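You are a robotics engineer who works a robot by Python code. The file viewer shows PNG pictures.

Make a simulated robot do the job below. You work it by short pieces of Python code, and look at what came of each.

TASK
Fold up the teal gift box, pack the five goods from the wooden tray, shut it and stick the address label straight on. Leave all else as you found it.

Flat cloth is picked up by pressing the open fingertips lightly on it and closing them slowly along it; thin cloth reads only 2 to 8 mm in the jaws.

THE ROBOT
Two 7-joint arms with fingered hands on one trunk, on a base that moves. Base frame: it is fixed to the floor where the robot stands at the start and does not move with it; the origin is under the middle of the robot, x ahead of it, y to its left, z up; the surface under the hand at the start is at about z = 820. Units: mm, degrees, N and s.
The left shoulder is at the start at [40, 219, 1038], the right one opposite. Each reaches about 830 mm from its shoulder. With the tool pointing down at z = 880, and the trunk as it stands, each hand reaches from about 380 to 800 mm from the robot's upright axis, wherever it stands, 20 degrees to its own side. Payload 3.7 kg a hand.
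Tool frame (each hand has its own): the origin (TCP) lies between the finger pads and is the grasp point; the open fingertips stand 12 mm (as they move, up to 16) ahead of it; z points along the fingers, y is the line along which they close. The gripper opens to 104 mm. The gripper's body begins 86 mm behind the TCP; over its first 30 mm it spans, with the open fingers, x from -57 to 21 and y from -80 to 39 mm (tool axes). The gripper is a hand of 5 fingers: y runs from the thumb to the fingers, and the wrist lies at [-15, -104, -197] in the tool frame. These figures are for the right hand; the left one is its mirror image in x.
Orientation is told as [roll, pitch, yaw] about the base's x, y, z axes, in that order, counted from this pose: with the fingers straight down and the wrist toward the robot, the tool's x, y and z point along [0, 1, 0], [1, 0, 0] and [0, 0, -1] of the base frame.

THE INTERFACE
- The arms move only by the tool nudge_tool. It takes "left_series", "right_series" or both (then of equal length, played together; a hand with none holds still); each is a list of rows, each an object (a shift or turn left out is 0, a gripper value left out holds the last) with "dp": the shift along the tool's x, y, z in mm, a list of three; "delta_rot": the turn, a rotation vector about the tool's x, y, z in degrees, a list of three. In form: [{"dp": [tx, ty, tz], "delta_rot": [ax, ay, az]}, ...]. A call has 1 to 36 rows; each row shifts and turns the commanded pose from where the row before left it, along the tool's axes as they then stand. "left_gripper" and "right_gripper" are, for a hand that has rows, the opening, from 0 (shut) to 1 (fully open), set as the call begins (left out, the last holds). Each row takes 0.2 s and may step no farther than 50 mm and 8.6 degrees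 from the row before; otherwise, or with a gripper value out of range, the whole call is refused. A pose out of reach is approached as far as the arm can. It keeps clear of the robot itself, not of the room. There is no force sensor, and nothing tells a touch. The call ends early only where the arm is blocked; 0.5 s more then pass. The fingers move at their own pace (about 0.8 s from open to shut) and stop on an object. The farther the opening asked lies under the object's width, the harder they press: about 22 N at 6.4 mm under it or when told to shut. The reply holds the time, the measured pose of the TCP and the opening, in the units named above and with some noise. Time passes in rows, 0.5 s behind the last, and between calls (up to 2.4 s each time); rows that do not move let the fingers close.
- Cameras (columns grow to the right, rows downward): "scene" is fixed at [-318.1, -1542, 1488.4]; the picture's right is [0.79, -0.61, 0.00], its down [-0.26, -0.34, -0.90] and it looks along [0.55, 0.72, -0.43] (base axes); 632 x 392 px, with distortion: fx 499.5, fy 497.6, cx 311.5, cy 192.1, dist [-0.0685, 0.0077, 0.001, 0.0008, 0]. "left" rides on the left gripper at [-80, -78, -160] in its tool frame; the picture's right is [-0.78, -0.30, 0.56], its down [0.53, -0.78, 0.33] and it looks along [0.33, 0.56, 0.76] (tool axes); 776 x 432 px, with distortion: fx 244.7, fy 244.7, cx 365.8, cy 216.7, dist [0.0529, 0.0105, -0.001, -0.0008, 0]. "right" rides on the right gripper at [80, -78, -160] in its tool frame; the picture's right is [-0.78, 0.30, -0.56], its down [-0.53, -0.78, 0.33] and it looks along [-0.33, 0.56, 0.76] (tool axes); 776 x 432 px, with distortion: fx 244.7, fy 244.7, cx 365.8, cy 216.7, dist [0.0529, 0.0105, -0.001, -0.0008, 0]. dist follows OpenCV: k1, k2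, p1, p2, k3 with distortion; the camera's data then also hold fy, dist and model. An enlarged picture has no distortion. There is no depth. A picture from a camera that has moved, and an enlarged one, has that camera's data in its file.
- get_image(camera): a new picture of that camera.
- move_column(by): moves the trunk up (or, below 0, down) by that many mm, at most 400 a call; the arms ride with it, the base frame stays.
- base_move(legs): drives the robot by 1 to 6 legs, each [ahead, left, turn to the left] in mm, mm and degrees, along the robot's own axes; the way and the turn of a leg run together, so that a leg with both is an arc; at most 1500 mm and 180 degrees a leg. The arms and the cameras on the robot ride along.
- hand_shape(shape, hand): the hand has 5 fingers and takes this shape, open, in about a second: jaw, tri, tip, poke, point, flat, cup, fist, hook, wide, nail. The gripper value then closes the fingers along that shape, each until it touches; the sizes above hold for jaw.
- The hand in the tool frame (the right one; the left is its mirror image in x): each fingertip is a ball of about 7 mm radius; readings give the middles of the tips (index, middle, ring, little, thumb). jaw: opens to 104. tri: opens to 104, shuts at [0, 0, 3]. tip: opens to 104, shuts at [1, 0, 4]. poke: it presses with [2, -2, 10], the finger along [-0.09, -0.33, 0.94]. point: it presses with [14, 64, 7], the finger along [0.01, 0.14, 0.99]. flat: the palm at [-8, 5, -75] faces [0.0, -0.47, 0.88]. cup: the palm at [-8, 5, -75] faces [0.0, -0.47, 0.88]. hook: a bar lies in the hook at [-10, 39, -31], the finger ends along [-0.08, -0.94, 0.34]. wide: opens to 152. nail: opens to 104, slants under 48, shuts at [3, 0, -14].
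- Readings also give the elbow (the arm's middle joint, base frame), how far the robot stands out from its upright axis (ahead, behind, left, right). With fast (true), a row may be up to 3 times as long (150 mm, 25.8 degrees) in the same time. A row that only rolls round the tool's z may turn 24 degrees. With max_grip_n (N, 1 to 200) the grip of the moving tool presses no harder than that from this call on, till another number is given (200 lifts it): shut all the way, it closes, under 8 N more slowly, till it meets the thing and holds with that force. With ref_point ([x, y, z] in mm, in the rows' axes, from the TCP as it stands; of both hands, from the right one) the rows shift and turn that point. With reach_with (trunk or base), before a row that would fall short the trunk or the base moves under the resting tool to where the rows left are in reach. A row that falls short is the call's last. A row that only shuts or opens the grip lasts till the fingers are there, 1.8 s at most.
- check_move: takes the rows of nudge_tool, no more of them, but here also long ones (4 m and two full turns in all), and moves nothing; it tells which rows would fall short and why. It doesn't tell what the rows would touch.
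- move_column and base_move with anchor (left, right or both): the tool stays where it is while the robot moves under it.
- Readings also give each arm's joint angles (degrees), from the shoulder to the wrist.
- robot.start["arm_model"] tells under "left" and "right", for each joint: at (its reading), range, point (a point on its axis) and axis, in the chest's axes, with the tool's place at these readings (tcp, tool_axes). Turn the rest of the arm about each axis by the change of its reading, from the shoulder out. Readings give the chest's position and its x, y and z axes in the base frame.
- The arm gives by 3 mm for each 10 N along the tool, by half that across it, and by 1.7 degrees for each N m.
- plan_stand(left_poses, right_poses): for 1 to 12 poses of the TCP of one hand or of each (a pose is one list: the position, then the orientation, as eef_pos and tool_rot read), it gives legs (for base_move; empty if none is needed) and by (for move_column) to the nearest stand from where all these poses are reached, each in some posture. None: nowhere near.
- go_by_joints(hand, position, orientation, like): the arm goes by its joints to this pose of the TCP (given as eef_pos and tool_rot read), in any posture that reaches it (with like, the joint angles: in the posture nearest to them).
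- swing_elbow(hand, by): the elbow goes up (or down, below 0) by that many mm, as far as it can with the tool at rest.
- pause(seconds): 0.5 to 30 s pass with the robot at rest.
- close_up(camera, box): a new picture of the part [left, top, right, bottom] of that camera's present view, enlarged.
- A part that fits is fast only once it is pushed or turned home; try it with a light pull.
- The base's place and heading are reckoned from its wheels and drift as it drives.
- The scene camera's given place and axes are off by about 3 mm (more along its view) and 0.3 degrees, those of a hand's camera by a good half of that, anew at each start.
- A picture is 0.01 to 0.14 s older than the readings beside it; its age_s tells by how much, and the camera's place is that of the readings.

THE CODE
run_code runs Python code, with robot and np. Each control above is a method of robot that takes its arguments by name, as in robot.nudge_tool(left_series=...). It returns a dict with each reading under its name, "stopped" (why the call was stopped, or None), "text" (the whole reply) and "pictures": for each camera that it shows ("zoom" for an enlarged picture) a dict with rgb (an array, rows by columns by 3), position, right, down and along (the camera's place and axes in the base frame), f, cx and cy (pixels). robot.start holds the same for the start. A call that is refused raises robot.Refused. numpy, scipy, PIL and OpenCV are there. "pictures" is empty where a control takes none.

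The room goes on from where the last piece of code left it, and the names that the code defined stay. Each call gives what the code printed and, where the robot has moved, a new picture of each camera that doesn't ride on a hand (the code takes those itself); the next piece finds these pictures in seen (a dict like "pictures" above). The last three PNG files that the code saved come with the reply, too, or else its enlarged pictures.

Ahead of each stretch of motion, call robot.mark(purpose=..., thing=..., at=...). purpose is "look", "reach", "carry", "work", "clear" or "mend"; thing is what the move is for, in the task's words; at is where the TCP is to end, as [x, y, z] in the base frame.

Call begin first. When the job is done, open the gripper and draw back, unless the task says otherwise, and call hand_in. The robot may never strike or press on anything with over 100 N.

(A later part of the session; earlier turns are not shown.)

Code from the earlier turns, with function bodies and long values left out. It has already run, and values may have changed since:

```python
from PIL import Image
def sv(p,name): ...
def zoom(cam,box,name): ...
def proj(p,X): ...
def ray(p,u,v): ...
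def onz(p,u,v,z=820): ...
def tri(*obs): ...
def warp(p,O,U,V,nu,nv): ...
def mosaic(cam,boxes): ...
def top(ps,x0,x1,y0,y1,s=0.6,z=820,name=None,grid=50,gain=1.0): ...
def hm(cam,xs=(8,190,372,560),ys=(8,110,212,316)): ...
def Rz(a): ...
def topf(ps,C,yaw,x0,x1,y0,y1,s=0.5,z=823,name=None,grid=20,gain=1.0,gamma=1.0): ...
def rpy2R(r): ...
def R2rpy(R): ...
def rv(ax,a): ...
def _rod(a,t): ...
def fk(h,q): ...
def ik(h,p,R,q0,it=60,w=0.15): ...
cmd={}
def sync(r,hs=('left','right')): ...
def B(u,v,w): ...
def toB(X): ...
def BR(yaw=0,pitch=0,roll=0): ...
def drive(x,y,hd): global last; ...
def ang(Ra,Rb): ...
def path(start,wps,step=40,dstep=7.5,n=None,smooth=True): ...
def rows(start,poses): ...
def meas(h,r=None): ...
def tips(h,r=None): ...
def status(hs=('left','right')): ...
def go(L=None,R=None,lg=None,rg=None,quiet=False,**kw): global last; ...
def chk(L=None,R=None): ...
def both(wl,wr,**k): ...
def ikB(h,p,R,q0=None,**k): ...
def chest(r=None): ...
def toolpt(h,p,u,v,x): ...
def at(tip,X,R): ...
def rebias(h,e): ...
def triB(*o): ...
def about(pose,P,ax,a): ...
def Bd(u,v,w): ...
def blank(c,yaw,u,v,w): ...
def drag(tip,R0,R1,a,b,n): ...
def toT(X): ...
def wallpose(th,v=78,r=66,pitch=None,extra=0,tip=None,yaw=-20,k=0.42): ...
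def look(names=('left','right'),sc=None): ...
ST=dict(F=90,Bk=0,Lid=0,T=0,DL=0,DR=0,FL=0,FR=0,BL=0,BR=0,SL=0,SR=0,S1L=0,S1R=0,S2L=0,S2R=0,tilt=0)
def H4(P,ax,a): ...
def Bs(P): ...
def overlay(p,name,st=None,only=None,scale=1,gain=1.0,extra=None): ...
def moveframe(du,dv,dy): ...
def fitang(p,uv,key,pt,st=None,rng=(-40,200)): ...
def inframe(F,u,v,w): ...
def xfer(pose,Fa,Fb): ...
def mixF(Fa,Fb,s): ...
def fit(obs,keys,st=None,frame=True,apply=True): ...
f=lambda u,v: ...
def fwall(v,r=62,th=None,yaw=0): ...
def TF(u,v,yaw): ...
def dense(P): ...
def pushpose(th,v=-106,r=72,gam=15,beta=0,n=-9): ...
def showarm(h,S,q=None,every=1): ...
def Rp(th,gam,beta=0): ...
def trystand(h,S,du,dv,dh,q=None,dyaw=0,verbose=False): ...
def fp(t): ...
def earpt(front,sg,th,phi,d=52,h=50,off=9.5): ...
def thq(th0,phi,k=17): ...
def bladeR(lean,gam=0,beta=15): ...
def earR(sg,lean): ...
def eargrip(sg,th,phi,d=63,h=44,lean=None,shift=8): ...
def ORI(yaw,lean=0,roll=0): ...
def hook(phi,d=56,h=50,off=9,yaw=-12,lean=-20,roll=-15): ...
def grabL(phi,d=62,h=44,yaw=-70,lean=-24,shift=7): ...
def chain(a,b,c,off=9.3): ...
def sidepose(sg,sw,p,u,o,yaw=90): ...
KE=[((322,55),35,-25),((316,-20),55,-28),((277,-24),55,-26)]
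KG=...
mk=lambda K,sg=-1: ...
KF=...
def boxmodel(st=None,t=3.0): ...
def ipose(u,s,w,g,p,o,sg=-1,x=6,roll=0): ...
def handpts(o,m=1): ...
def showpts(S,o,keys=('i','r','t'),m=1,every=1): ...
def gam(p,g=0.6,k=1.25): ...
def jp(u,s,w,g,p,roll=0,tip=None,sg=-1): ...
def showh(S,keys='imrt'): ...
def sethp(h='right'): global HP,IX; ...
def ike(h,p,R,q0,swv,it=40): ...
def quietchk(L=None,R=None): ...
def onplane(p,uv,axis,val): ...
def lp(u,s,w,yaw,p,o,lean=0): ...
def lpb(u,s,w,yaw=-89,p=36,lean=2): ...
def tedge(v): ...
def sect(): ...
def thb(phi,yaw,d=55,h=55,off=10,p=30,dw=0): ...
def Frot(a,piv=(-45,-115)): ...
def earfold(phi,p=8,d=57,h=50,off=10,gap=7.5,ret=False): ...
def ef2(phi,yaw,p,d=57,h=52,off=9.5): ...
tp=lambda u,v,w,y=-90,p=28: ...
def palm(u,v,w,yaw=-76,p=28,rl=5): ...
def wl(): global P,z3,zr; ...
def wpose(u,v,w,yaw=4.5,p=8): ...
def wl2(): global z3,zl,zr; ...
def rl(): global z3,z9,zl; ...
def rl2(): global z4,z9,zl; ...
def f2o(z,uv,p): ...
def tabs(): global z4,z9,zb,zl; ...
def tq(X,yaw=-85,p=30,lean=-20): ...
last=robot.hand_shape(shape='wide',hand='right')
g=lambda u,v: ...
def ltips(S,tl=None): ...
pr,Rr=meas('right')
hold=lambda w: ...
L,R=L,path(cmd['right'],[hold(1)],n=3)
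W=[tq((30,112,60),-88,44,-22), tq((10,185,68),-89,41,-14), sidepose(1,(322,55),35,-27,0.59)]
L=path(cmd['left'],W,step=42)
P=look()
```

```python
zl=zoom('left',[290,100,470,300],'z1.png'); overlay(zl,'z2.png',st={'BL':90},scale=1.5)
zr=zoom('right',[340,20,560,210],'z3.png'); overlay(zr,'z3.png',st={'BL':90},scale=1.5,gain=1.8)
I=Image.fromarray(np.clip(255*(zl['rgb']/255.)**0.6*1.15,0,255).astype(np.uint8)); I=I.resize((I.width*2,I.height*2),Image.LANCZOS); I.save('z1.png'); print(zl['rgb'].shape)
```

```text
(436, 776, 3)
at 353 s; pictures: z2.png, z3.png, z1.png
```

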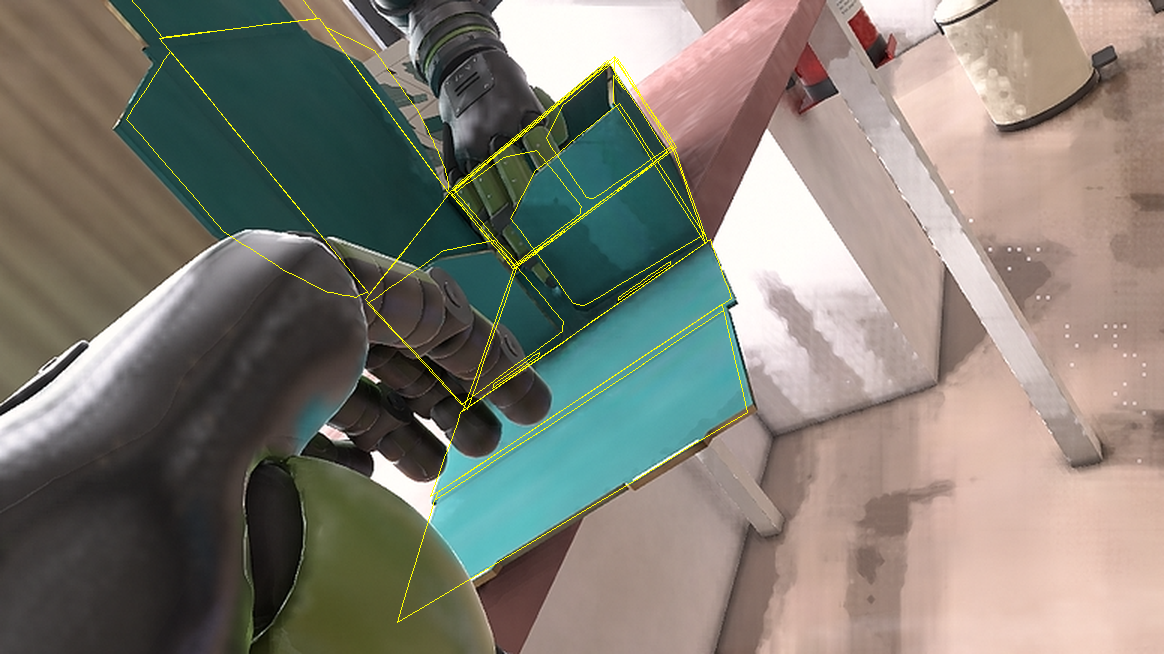

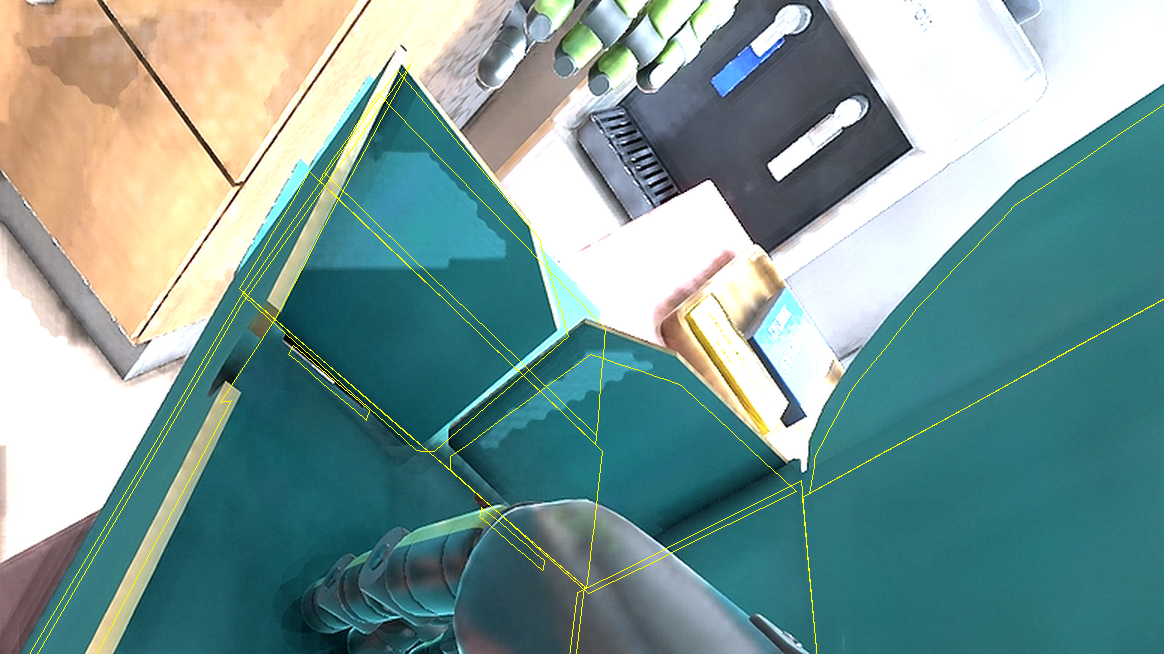

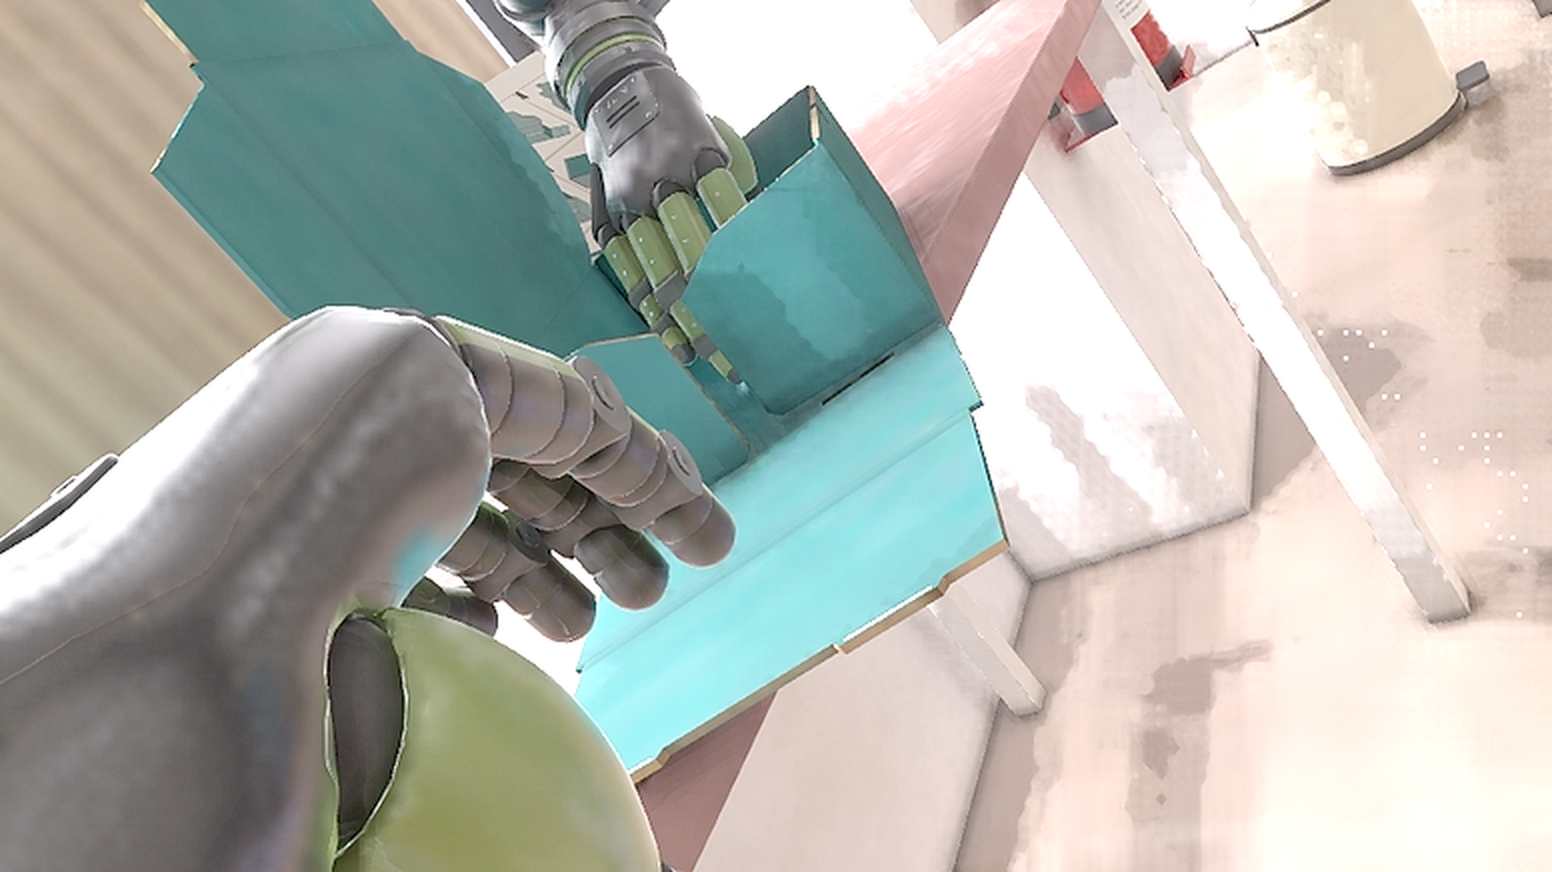

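```python
M=boxmodel({'BL':95})
for n in ['Lid','DL','T','S2L','SL','BL']:
    print(n); print(np.c_[M[n],proj(zl,Bs(M[n]))*2].round(0))
```

```text
Lid
[[  79. -115.   82.  599.  258.]
 [  70. -115.  236.  425.   24.]
 [  70.  115.  236.  212.   50.]
 [  79.  115.   82.  493.  393.]]
DL
[[ 78. 115.  84. 489. 389.]
 [ 78. 130.  87. 474. 396.]
 [ 78. 150.  99. 436. 389.]
 [ 76. 169. 120. 378. 360.]
 [ 75. 187. 148. 298. 308.]
 [ 72. 187. 204. 169. 158.]
 [ 70. 115. 229. 226.  68.]]
T
[[  70. -112.  236.  424.   25.]
 [  67. -112.  291.  354.  -69.]
 [  66. -106.  305.  331.  -94.]
 [  66.  -92.  311.  312. -107.]
 [  66.   92.  311.   90. -143.]
 [  66.  106.  305.   79. -131.]
 [  67.  112.  291.   99.  -93.]
 [  70.  112.  236.  216.   50.]]
S2L
[[-76. 214.   3. 965. 414.]
 [-73. 293.   3. 996. 550.]
 [ 73. 293.   3. 529. 830.]
 [ 76. 214.   3. 580. 667.]]
SL
[[-80. 126.   3. 947. 319.]
 [-80. 207.   3. 975. 398.]
 [ 80. 207.   3. 574. 662.]
 [ 80. 126.   3. 614. 550.]]
BL
[[ 79. 121.   5. 615. 539.]
 [  8. 115.   6. 749. 436.]
 [  4. 114.  11. 751. 423.]
 [  5. 114.  66. 661. 316.]
 [ 29. 117.  77. 593. 331.]
 [ 80. 121.  80. 490. 405.]]
at 353 s; pictures: none, as the robot has not moved
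```

```python
obs=[(zl,(152/2,172/2),'DL',5),(zl,(204/2,82/2),'DL',6),(zl,(978/2,400/2),'SL',1),(zl,(945/2,321/2),'SL',0),(zl,(578/2,667/2),'SL',2),(zl,(1003/2,544/2),'S2L',1),(zl,(657/2,336/2),'BL',3),(zl,(748/2,447/2),'BL',2),(zl,(822/2,141/2),'F',5),(zl,(811/2,87/2),'F',1),(zl,(682/2,288/2),'FL',3),(zl,(712/2,233/2),'FL',4)]
x=fit(obs,['Lid','BL','FL','F'],st={'BL':95},apply=False)
```

```text
frame [3.  2.9 1.2] {'Lid': np.float64(1.2), 'BL': np.float64(80.3), 'FL': np.float64(100.2), 'F': np.float64(87.6)} res mm [-0.7 -0.4  0.6  0.3  0.5 -1.   0.4 -0.1 -1.4  0.3  1.3  0.4 -2.1 -0.8 -0.6 -0.6 -2.4 -1.4 -0.8 -2.1  0.   0.9  0.2 -1.2]
at 353 s; pictures: none, as the robot has not moved
```

```python
obr=[(zr,(585/1.5,320/1.5),'BL',3),(zr,(676/1.5,352/1.5),'BL',4),(zr,(449/1.5,428/1.5),'BL',2),(zr,(790/1.5,461/1.5),'BL',5),(zr,(402/1.5,47/1.5),'F',5),(zr,(534/1.5,228/1.5),'FL',4),(zr,(223/1.5,383/1.5),'F',2)]
x=fit(obr,['BL','FL','F'],st={'BL':95},apply=False)
x=fit(obr+obs,['BL','FL','F','Lid'],st={'BL':95},apply=False)
zr2=zoom('right',[400,100,540,200],'z3.png'); 
I=Image.fromarray(np.clip(255*(zr2['rgb']/255.)**0.6*1.15,0,255).astype(np.uint8)); I=I.resize((int(I.width*1.6),int(I.height*1.6)),Image.LANCZOS); I.save('z3.png')
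zl2=zoom('left',[330,160,430,230],'z1.png'); 
I=Image.fromarray(np.clip(255*(zl2['rgb']/255.)**0.6*1.15,0,255).astype(np.uint8)); I=I.resize((int(I.width*1.6),int(I.height*1.6)),Image.LANCZOS); I.save('z1.png')
```

```text
frame [-1.   5.8  1.3] {'BL': np.float64(84.8), 'FL': np.float64(99.8), 'F': np.float64(87.2)} res mm [ 0.1  0.3 -0.7  0.6 -0.  -0.6 -0.9  1.8  0.1 -0.4 -1.3 -0.9  1.9 -0.2]
frame [1.5 5.9 1.2] {'BL': np.float64(82.1), 'FL': np.float64(97.4), 'F': np.float64(86.9), 'Lid': np.float64(1.2)} res mm [ 2.3  0.2  1.1  1.   2.7 -1.1  0.6  3.3  1.8  1.3  0.9 -0.4  3.7  1.1 -1.4 -0.9 -0.  -0.5  2.3 -0.9  2.  -0.1 -0.8  1.3  3.1  1.  -0.8 -1.6  0.8 -1.4 -0.3
 -2.6  1.2 -3.4  0.1  0.8  1.  -1.8]
at 353 s; pictures: z3.png, z1.png
```

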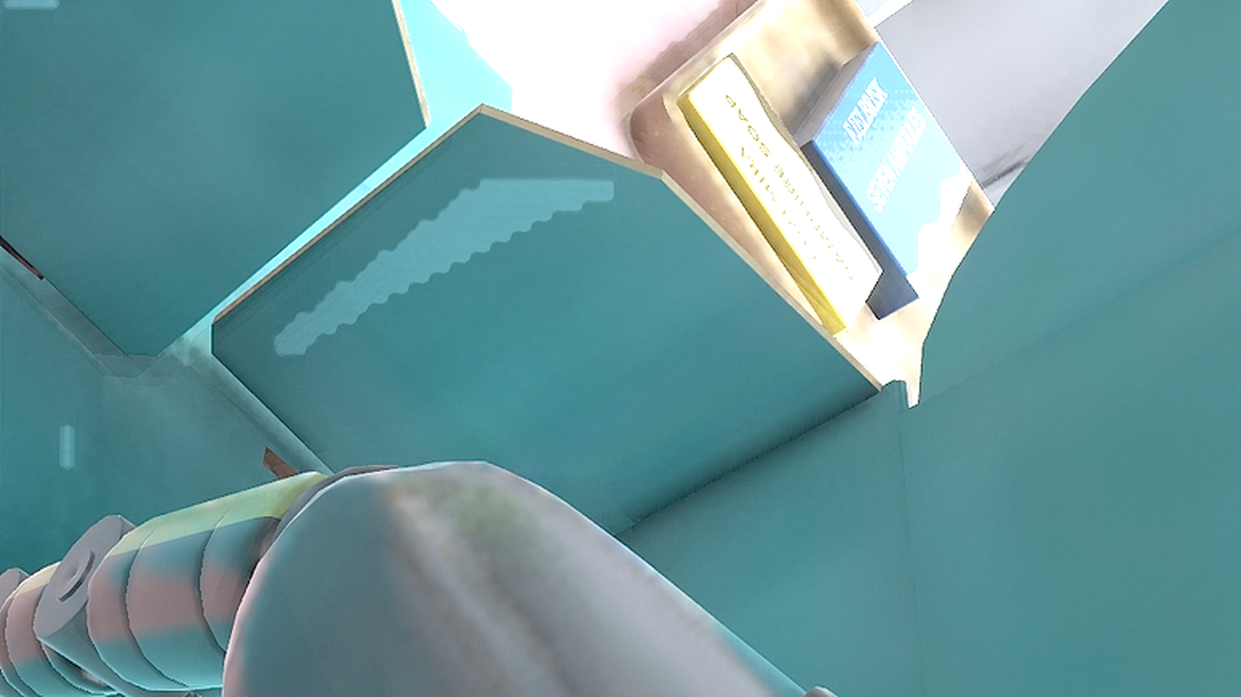

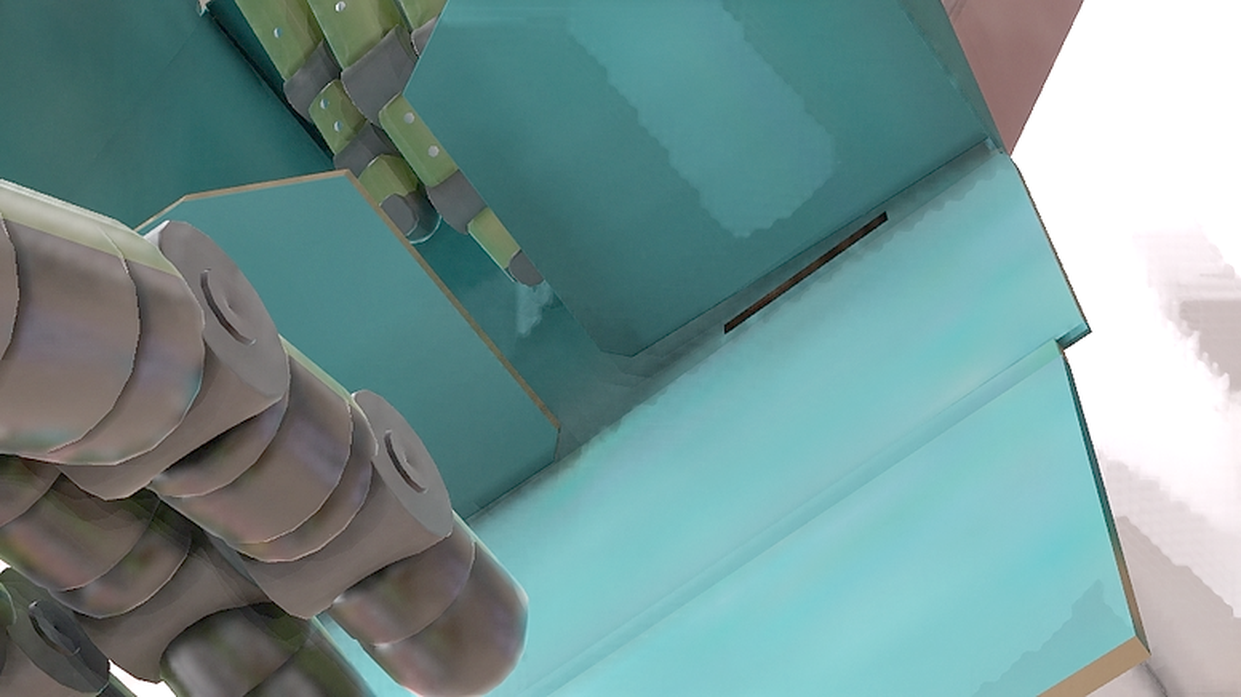

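```python
x=fit(obs,['Lid','FL','F'],st={'BL':85},apply=True); ST['BL']=85
print([round(float(tedge(v)),1) for v in (260,277,290,316)])
W=[sidepose(1,k[0],k[1],k[2]-2,0.59) for k in KE[1:]]+[sidepose(1,k[0],k[1],k[2],0.59) for k in KF[:3]]
for S in W: print(ltips(S)[[0,3,4]].round(0).tolist())
L=path(cmd['left'],W,step=30)
print(quietchk(L,None))
robot.mark(purpose='work',thing='left side wall of the gift box',at=list(map(float,W[-1][0])))
go(L,None); status(('right',))
P=look(); overlay(P['left'],'left.png',st={'SL':55},scale=1.6); overlay(P['right'],'right.png',st={'SL':55},scale=1.6)
```

```text
frame [3.8 4.  1.3] {'Lid': np.float64(1.6), 'FL': np.float64(100.4), 'F': np.float64(87.1)} res mm [-1.  -0.5  0.4  0.   0.3 -0.5  0.   0.5 -1.9  1.2  1.3  0.9 -1.4 -2.3 -0.3 -2.6 -2.2 -1.4 -1.1 -1.7 -0.4  0.6 -0.  -1.4]
[24.0, 31.6, 37.4, 49.0]
[[-36.0, 317.0, -21.0], [13.0, 327.0, -8.0], [-29.0, 360.0, -82.0]]
[[-34.0, 278.0, -25.0], [15.0, 288.0, -12.0], [-28.0, 321.0, -86.0]]
[[-34.0, 275.0, 31.0], [15.0, 286.0, 44.0], [-28.0, 319.0, -30.0]]
[[-31.0, 252.0, 79.0], [18.0, 263.0, 91.0], [-24.0, 296.0, 18.0]]
[[-28.0, 213.0, 113.0], [21.0, 224.0, 126.0], [-22.0, 257.0, 52.0]]
every row is in reach
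left B [-26.3 234.4  85.5] err [-4.3 -3.   0.1] rpy [ -0.5 -55.1 -89.6] aerr 0.3 w 61.7 q [ -8.  44.   7.  86. 139. -72. -97.]
   index [-32.2 210.2 113.3] mid [-15.2 209.5 114.3] thumb [-26.  253.9  52.4] | tool [-6.0, 36.7, 4.0] [0.5, -38.3, 3.0]
right B [-19.3 -37.3  10.4] err [2.4 1.2 9.4] rpy [-0.6 -1.6 88.1] aerr 1.8 w 111.0 q [  76.    3. -104.   42.  133.  -63.  -90.]
   index [-23.9  26.2  11. ] mid [-5.8 25.3 10. ] thumb [ -21.3 -101.5    9.4] | tool [6.7, 63.3, 1.1] [-0.1, -64.3, -0.8]
at 355 s; pictures: scene, left.png, right.png
```

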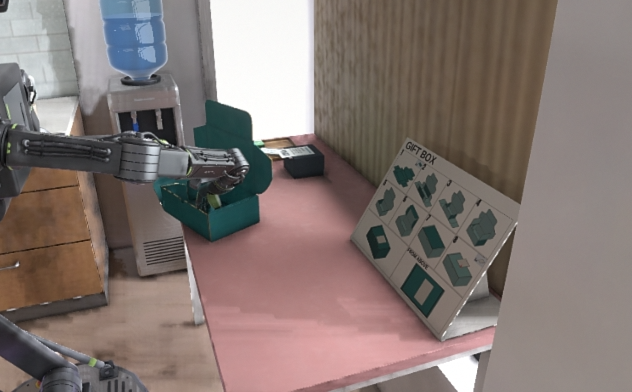

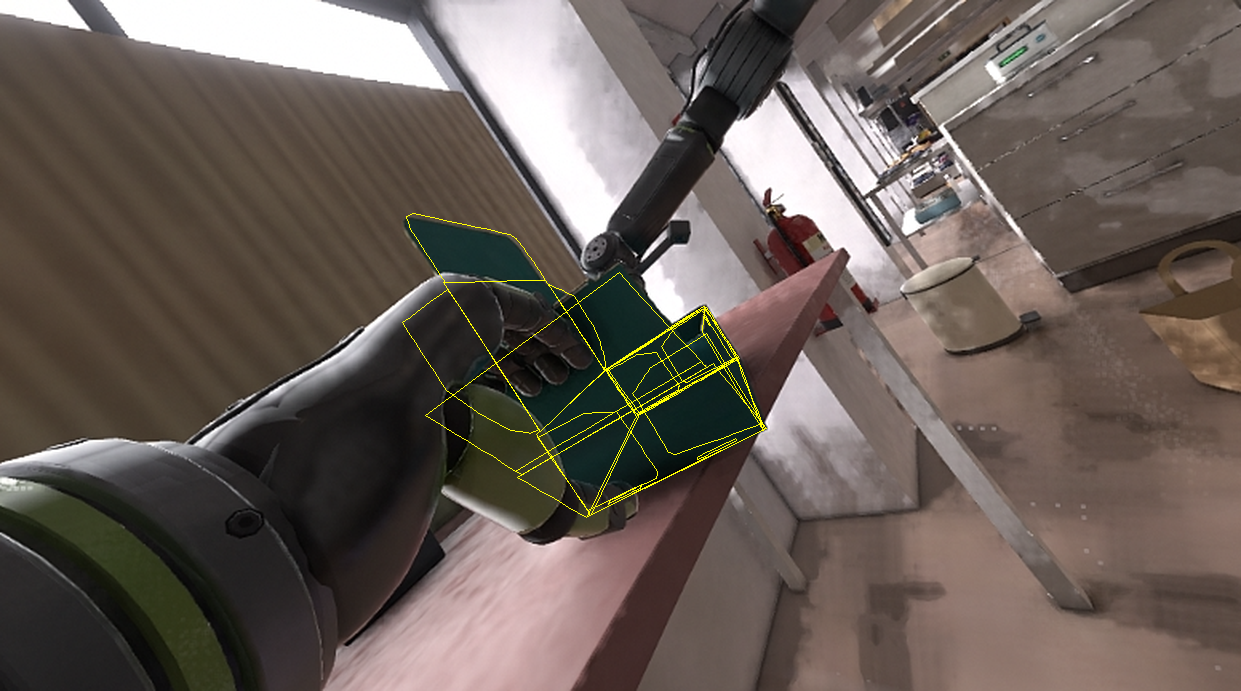

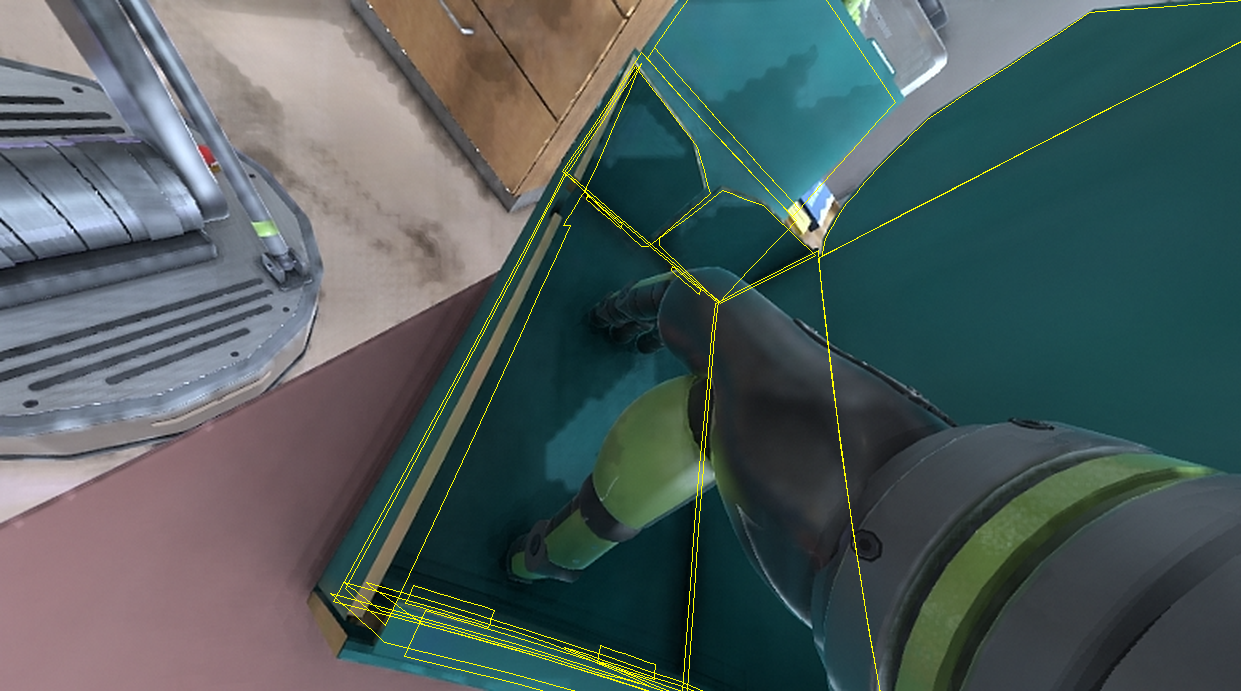

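```python
L=path(cmd['left'],[sidepose(1,KF[3][0],KF[3][1],KF[3][2],0.59)],step=22)
go(L,None); status(('right',))
P=look(); overlay(P['left'],'left.png',st={'SL':75},scale=1.6); overlay(P['right'],'right.png',st={'SL':75},scale=1.6)
```

```text
left B [-23.2 195.8 100. ] err [-4.2 -1.6 -1.4] rpy [ -0.5 -55.2 -89.5] aerr 0.4 w 61.6 q [ -5.  43.   3.  91. 137. -66. -94.]
   index [-29.  171.5 127.9] mid [-13.4 170.1 128.8] thumb [-22.9 215.2  66.8] | tool [-6.0, 36.7, 4.0] [0.5, -38.3, 3.0]
right B [-19.2 -37.1  10.3] err [2.5 1.4 9.3] rpy [-0.6 -1.6 88.1] aerr 1.8 w 111.6 q [  76.    3. -104.   42.  133.  -63.  -90.]
   index [-23.8  26.4  10.9] mid [-5.7 25.5  9.9] thumb [ -21.3 -101.3    9.3] | tool [6.7, 63.3, 1.1] [-0.1, -64.3, -0.8]
at 356 s; pictures: scene, left.png, right.png
```

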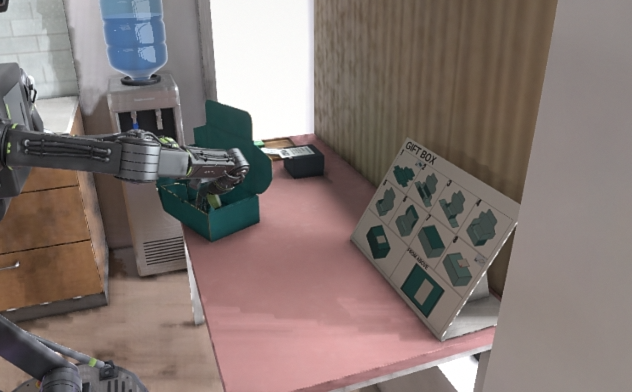

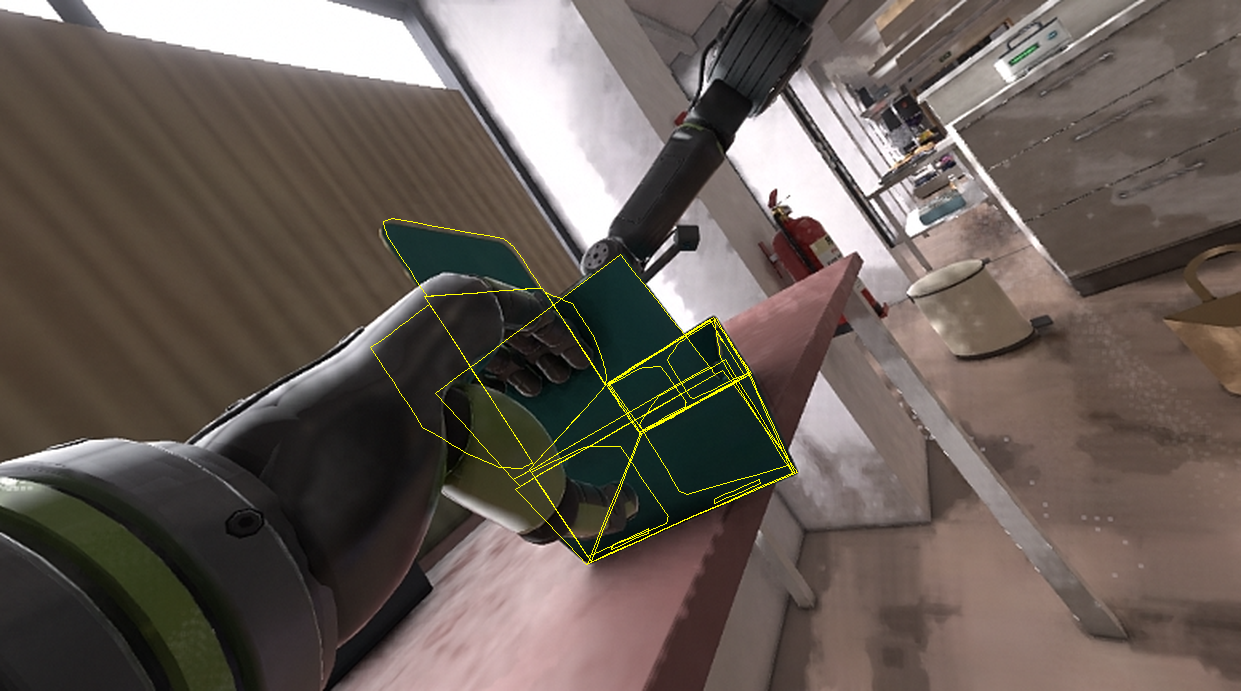

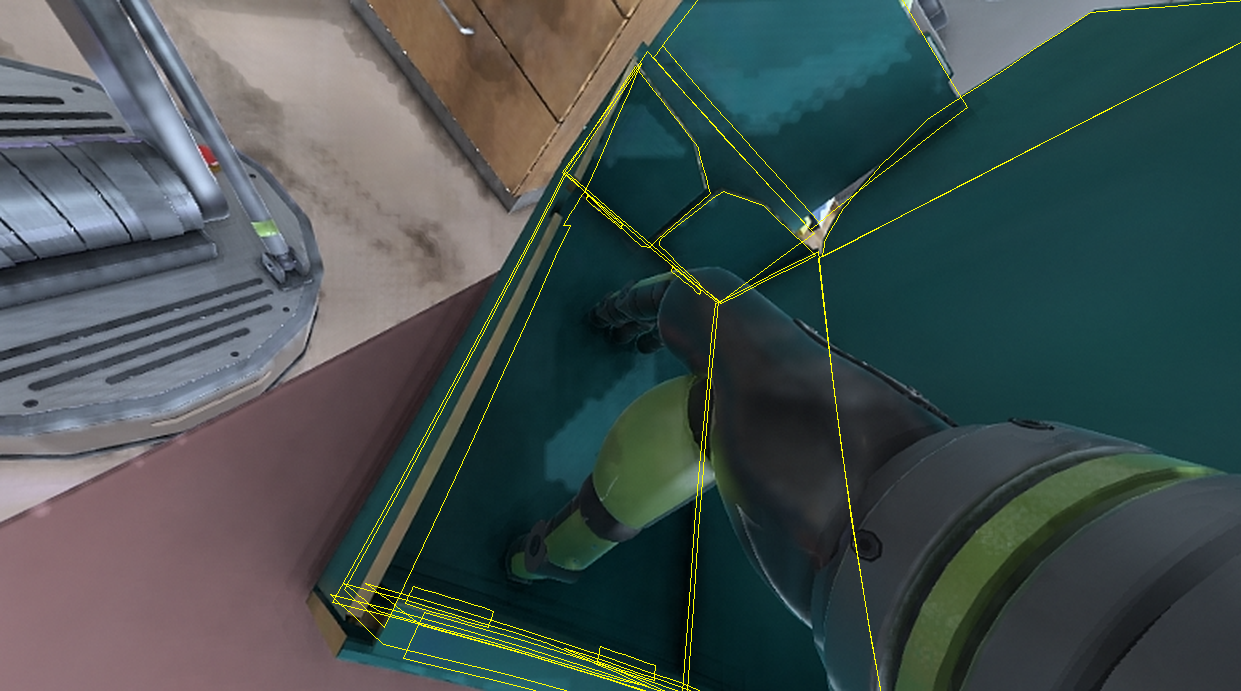

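```python
W=[sidepose(1,k[0],k[1],k[2]+3,0.59) for k in KF[4:]+KG[:1]]
L=path(cmd['left'],W,step=22,dstep=6)
print(quietchk(L,None))
go(L,None); status(('right',))
P=look(); st={'SL':90,'S1L':70,'S2L':0}; overlay(P['left'],'left.png',st=st,scale=1.6); overlay(P['right'],'right.png',st=st,scale=1.6)
```

```text
every row is in reach
left B [-13.6 109.6  92.8] err [-1.6 -1.3  0.6] rpy [ -0.3 -40.1 -89.6] aerr 0.3 w 62.6 q [ 10.  47. -17.  98. 118. -49. -74.]
   index [-19.2  78.  114.2] mid [ -2.7  77.9 113.8] thumb [-13.4 136.9  65.8] | tool [-5.8, 37.9, 4.0] [0.5, -38.3, 3.0]
right B [-19.  -37.6  10. ] err [2.7 0.9 9. ] rpy [-0.6 -1.6 88.1] aerr 1.8 w 114.2 q [  76.    3. -104.   42.  133.  -63.  -90.]
   index [-23.6  25.9  10.6] mid [-6.5 26.3 10.2] thumb [ -20.6 -101.4    9.4] | tool [6.7, 63.3, 1.1] [-0.5, -63.8, -1.2]
at 358 s; pictures: scene, left.png, right.png
```

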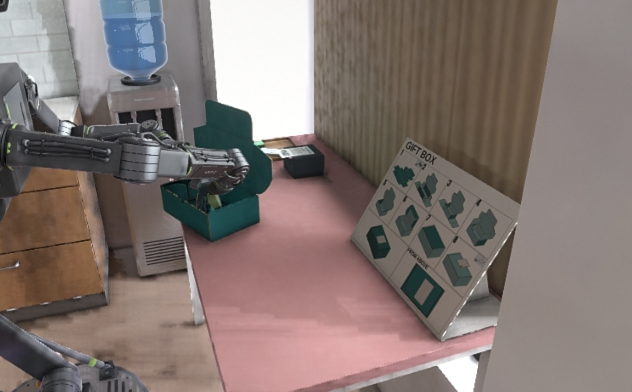

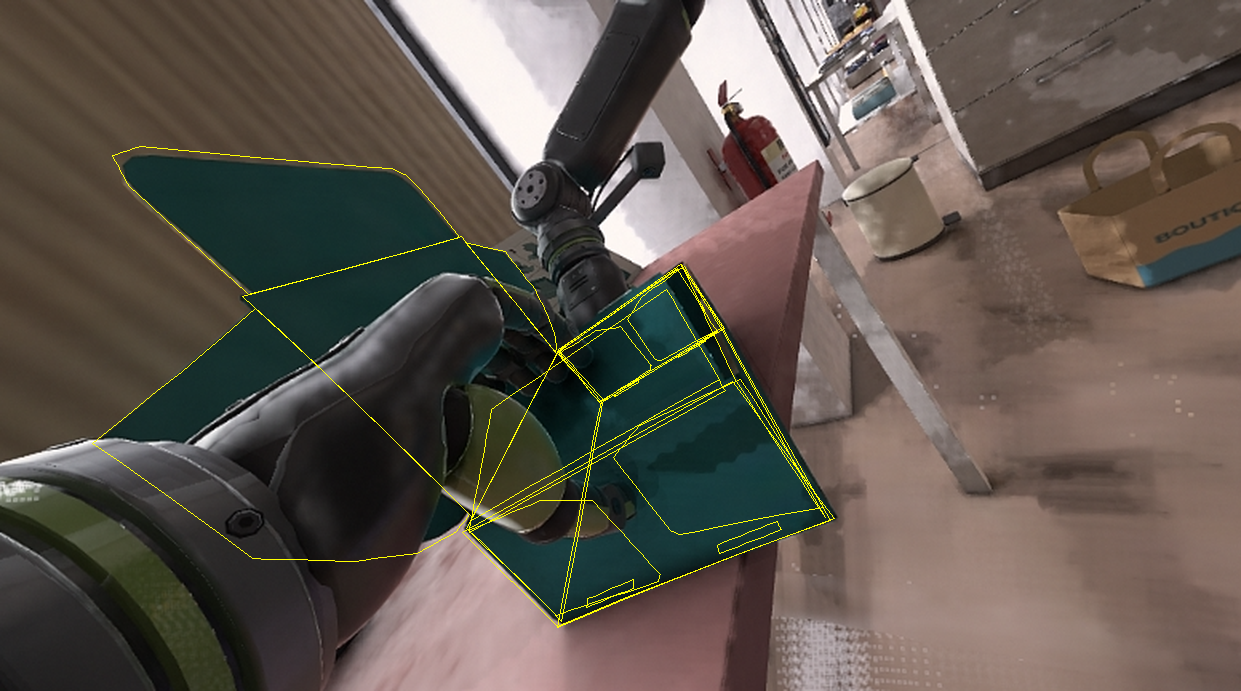

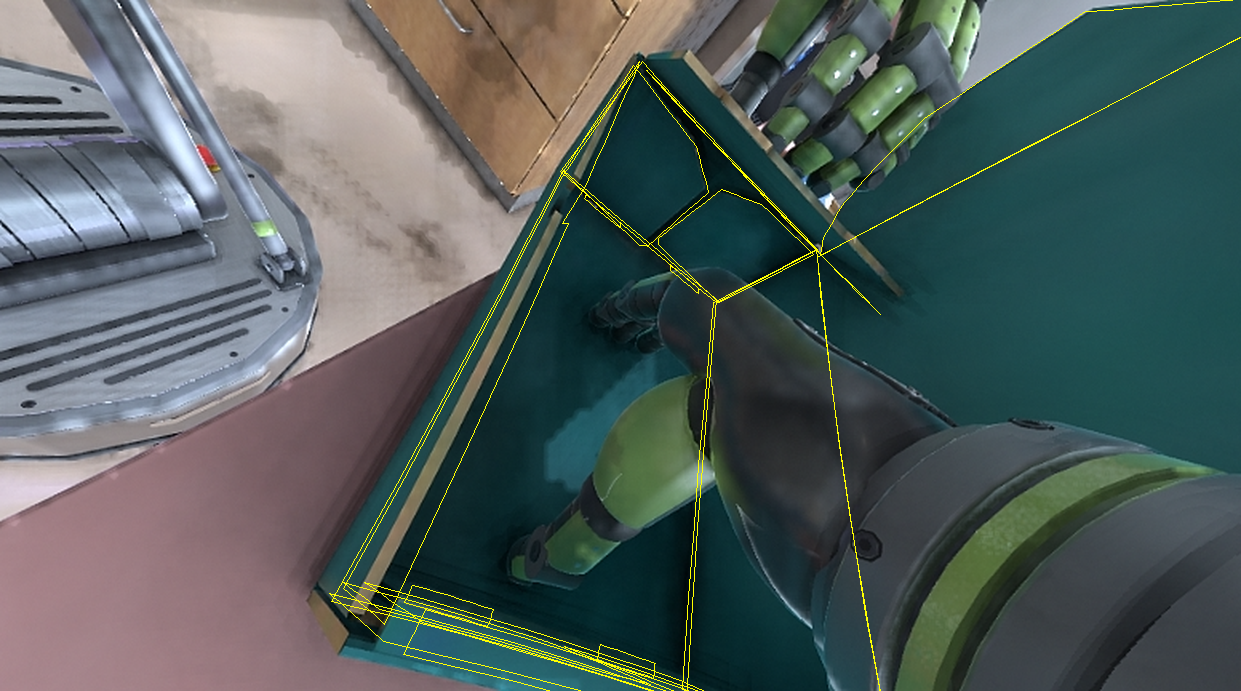

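```python
def gz(cam,box,name,g=0.6,k=1.15,s=1.6):
    z=zoom(cam,box,name)
    I=Image.fromarray(np.clip(255*(z['rgb']/255.)**g*k,0,255).astype(np.uint8)); I=I.resize((int(I.width*s),int(I.height*s)),Image.LANCZOS); I.save(name); return z
zr=gz('right',[360,20,580,200],'z3.png',0.5,1.3)
zl=gz('left',[400,195,520,275],'z1.png',0.5,1.3)
```

```text
at 358 s; pictures: z3.png, z1.png
```

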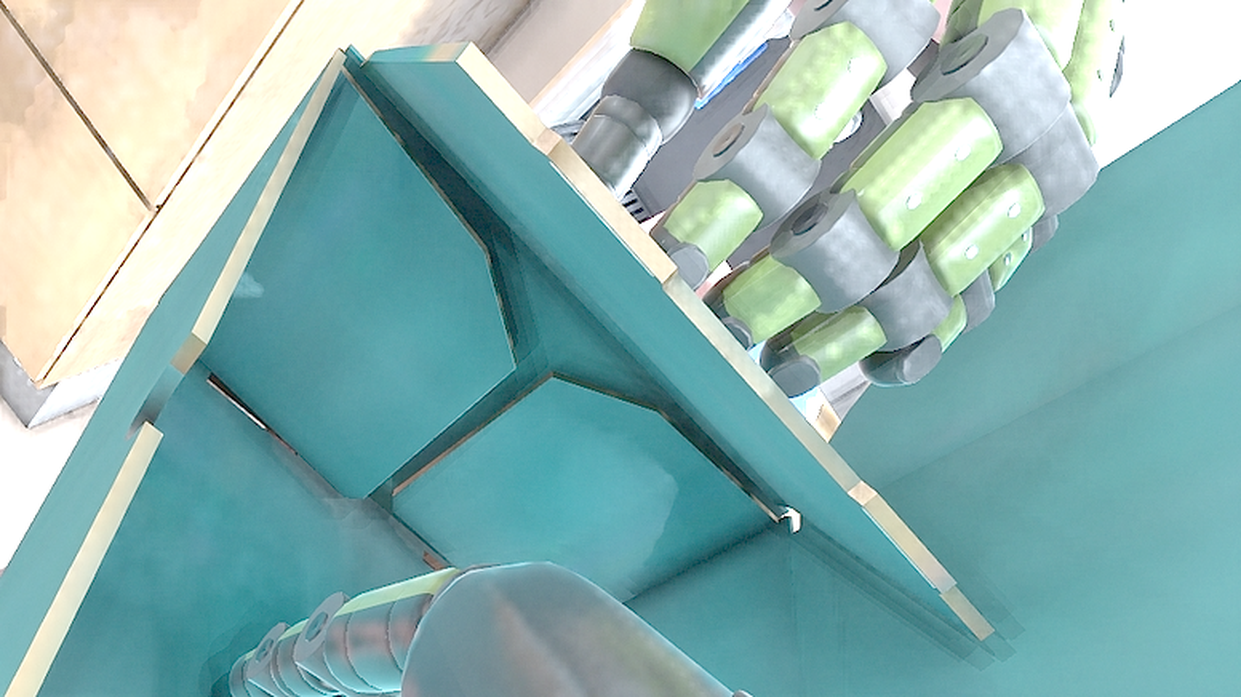

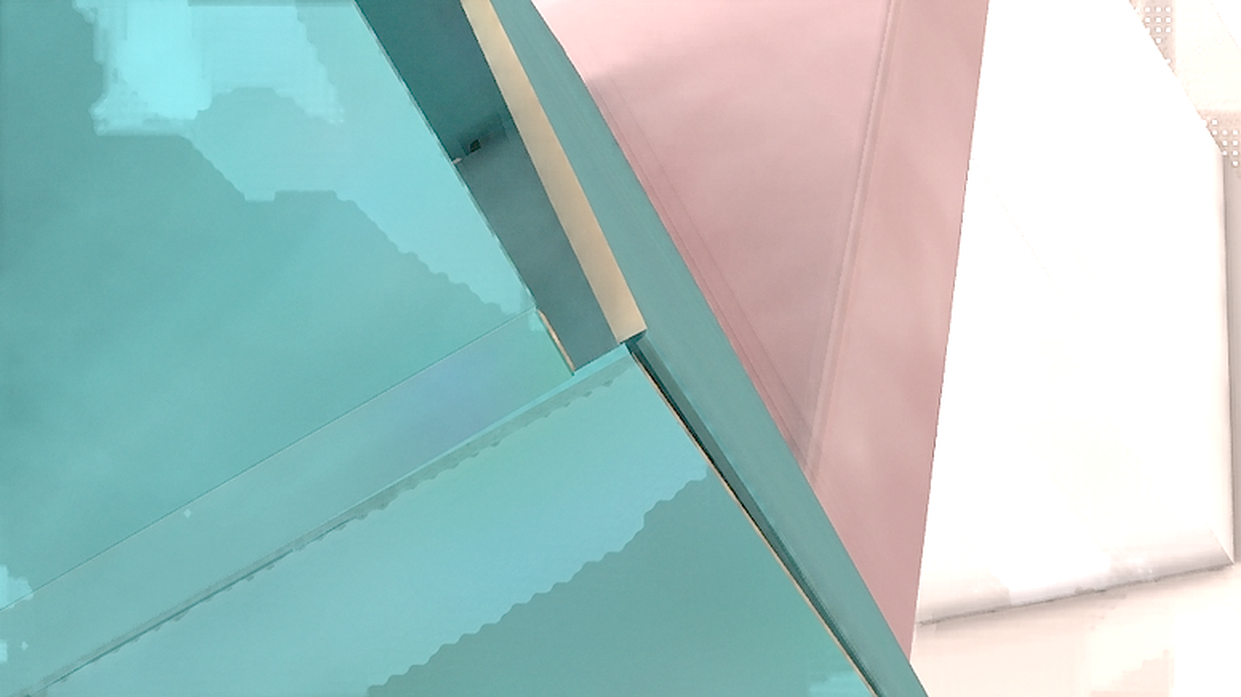

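```python
W=[sidepose(1,k[0],k[1],k[2]+3,0.59) for k in KG[1:]]
L=path(cmd['left'],W,step=15,dstep=6)
print(quietchk(L,None))
go(L,None); status(('right',))
P=look(); st={'SL':90,'S1L':75,'S2L':70}; overlay(P['left'],'left.png',st=st,scale=1.6); overlay(P['right'],'right.png',st=st,scale=1.6)
zr=gz('right',[360,20,580,200],'z3.png',0.5,1.3)
```

```text
every row is in reach
left B [-13.3 119.4  52.7] err [-1.3 -2.6  1.2] rpy [ -0.2 -10.4 -89.7] aerr 0.5 w 62.3 q [ 29.  53. -38. 103.  86. -55. -40.]
   index [-19.2  80.3  55.2] mid [-0.8 80.4 55.9] thumb [-13.1 156.5  42.8] | tool [-6.0, 38.9, 4.6] [0.5, -38.3, 3.0]
right B [-20.7 -37.3   9.7] err [1.  1.2 8.7] rpy [-0.6 -1.8 87.9] aerr 1.9 w 111.5 q [  76.    3. -104.   42.  133.  -63.  -90.]
   index [-25.   26.2  10.5] mid [-7.9 26.5 10.1] thumb [ -22.6 -105.3   10.3] | tool [6.7, 63.3, 1.1] [-0.6, -68.0, -2.7]
at 359 s; pictures: scene, left.png, right.png, z3.png
```

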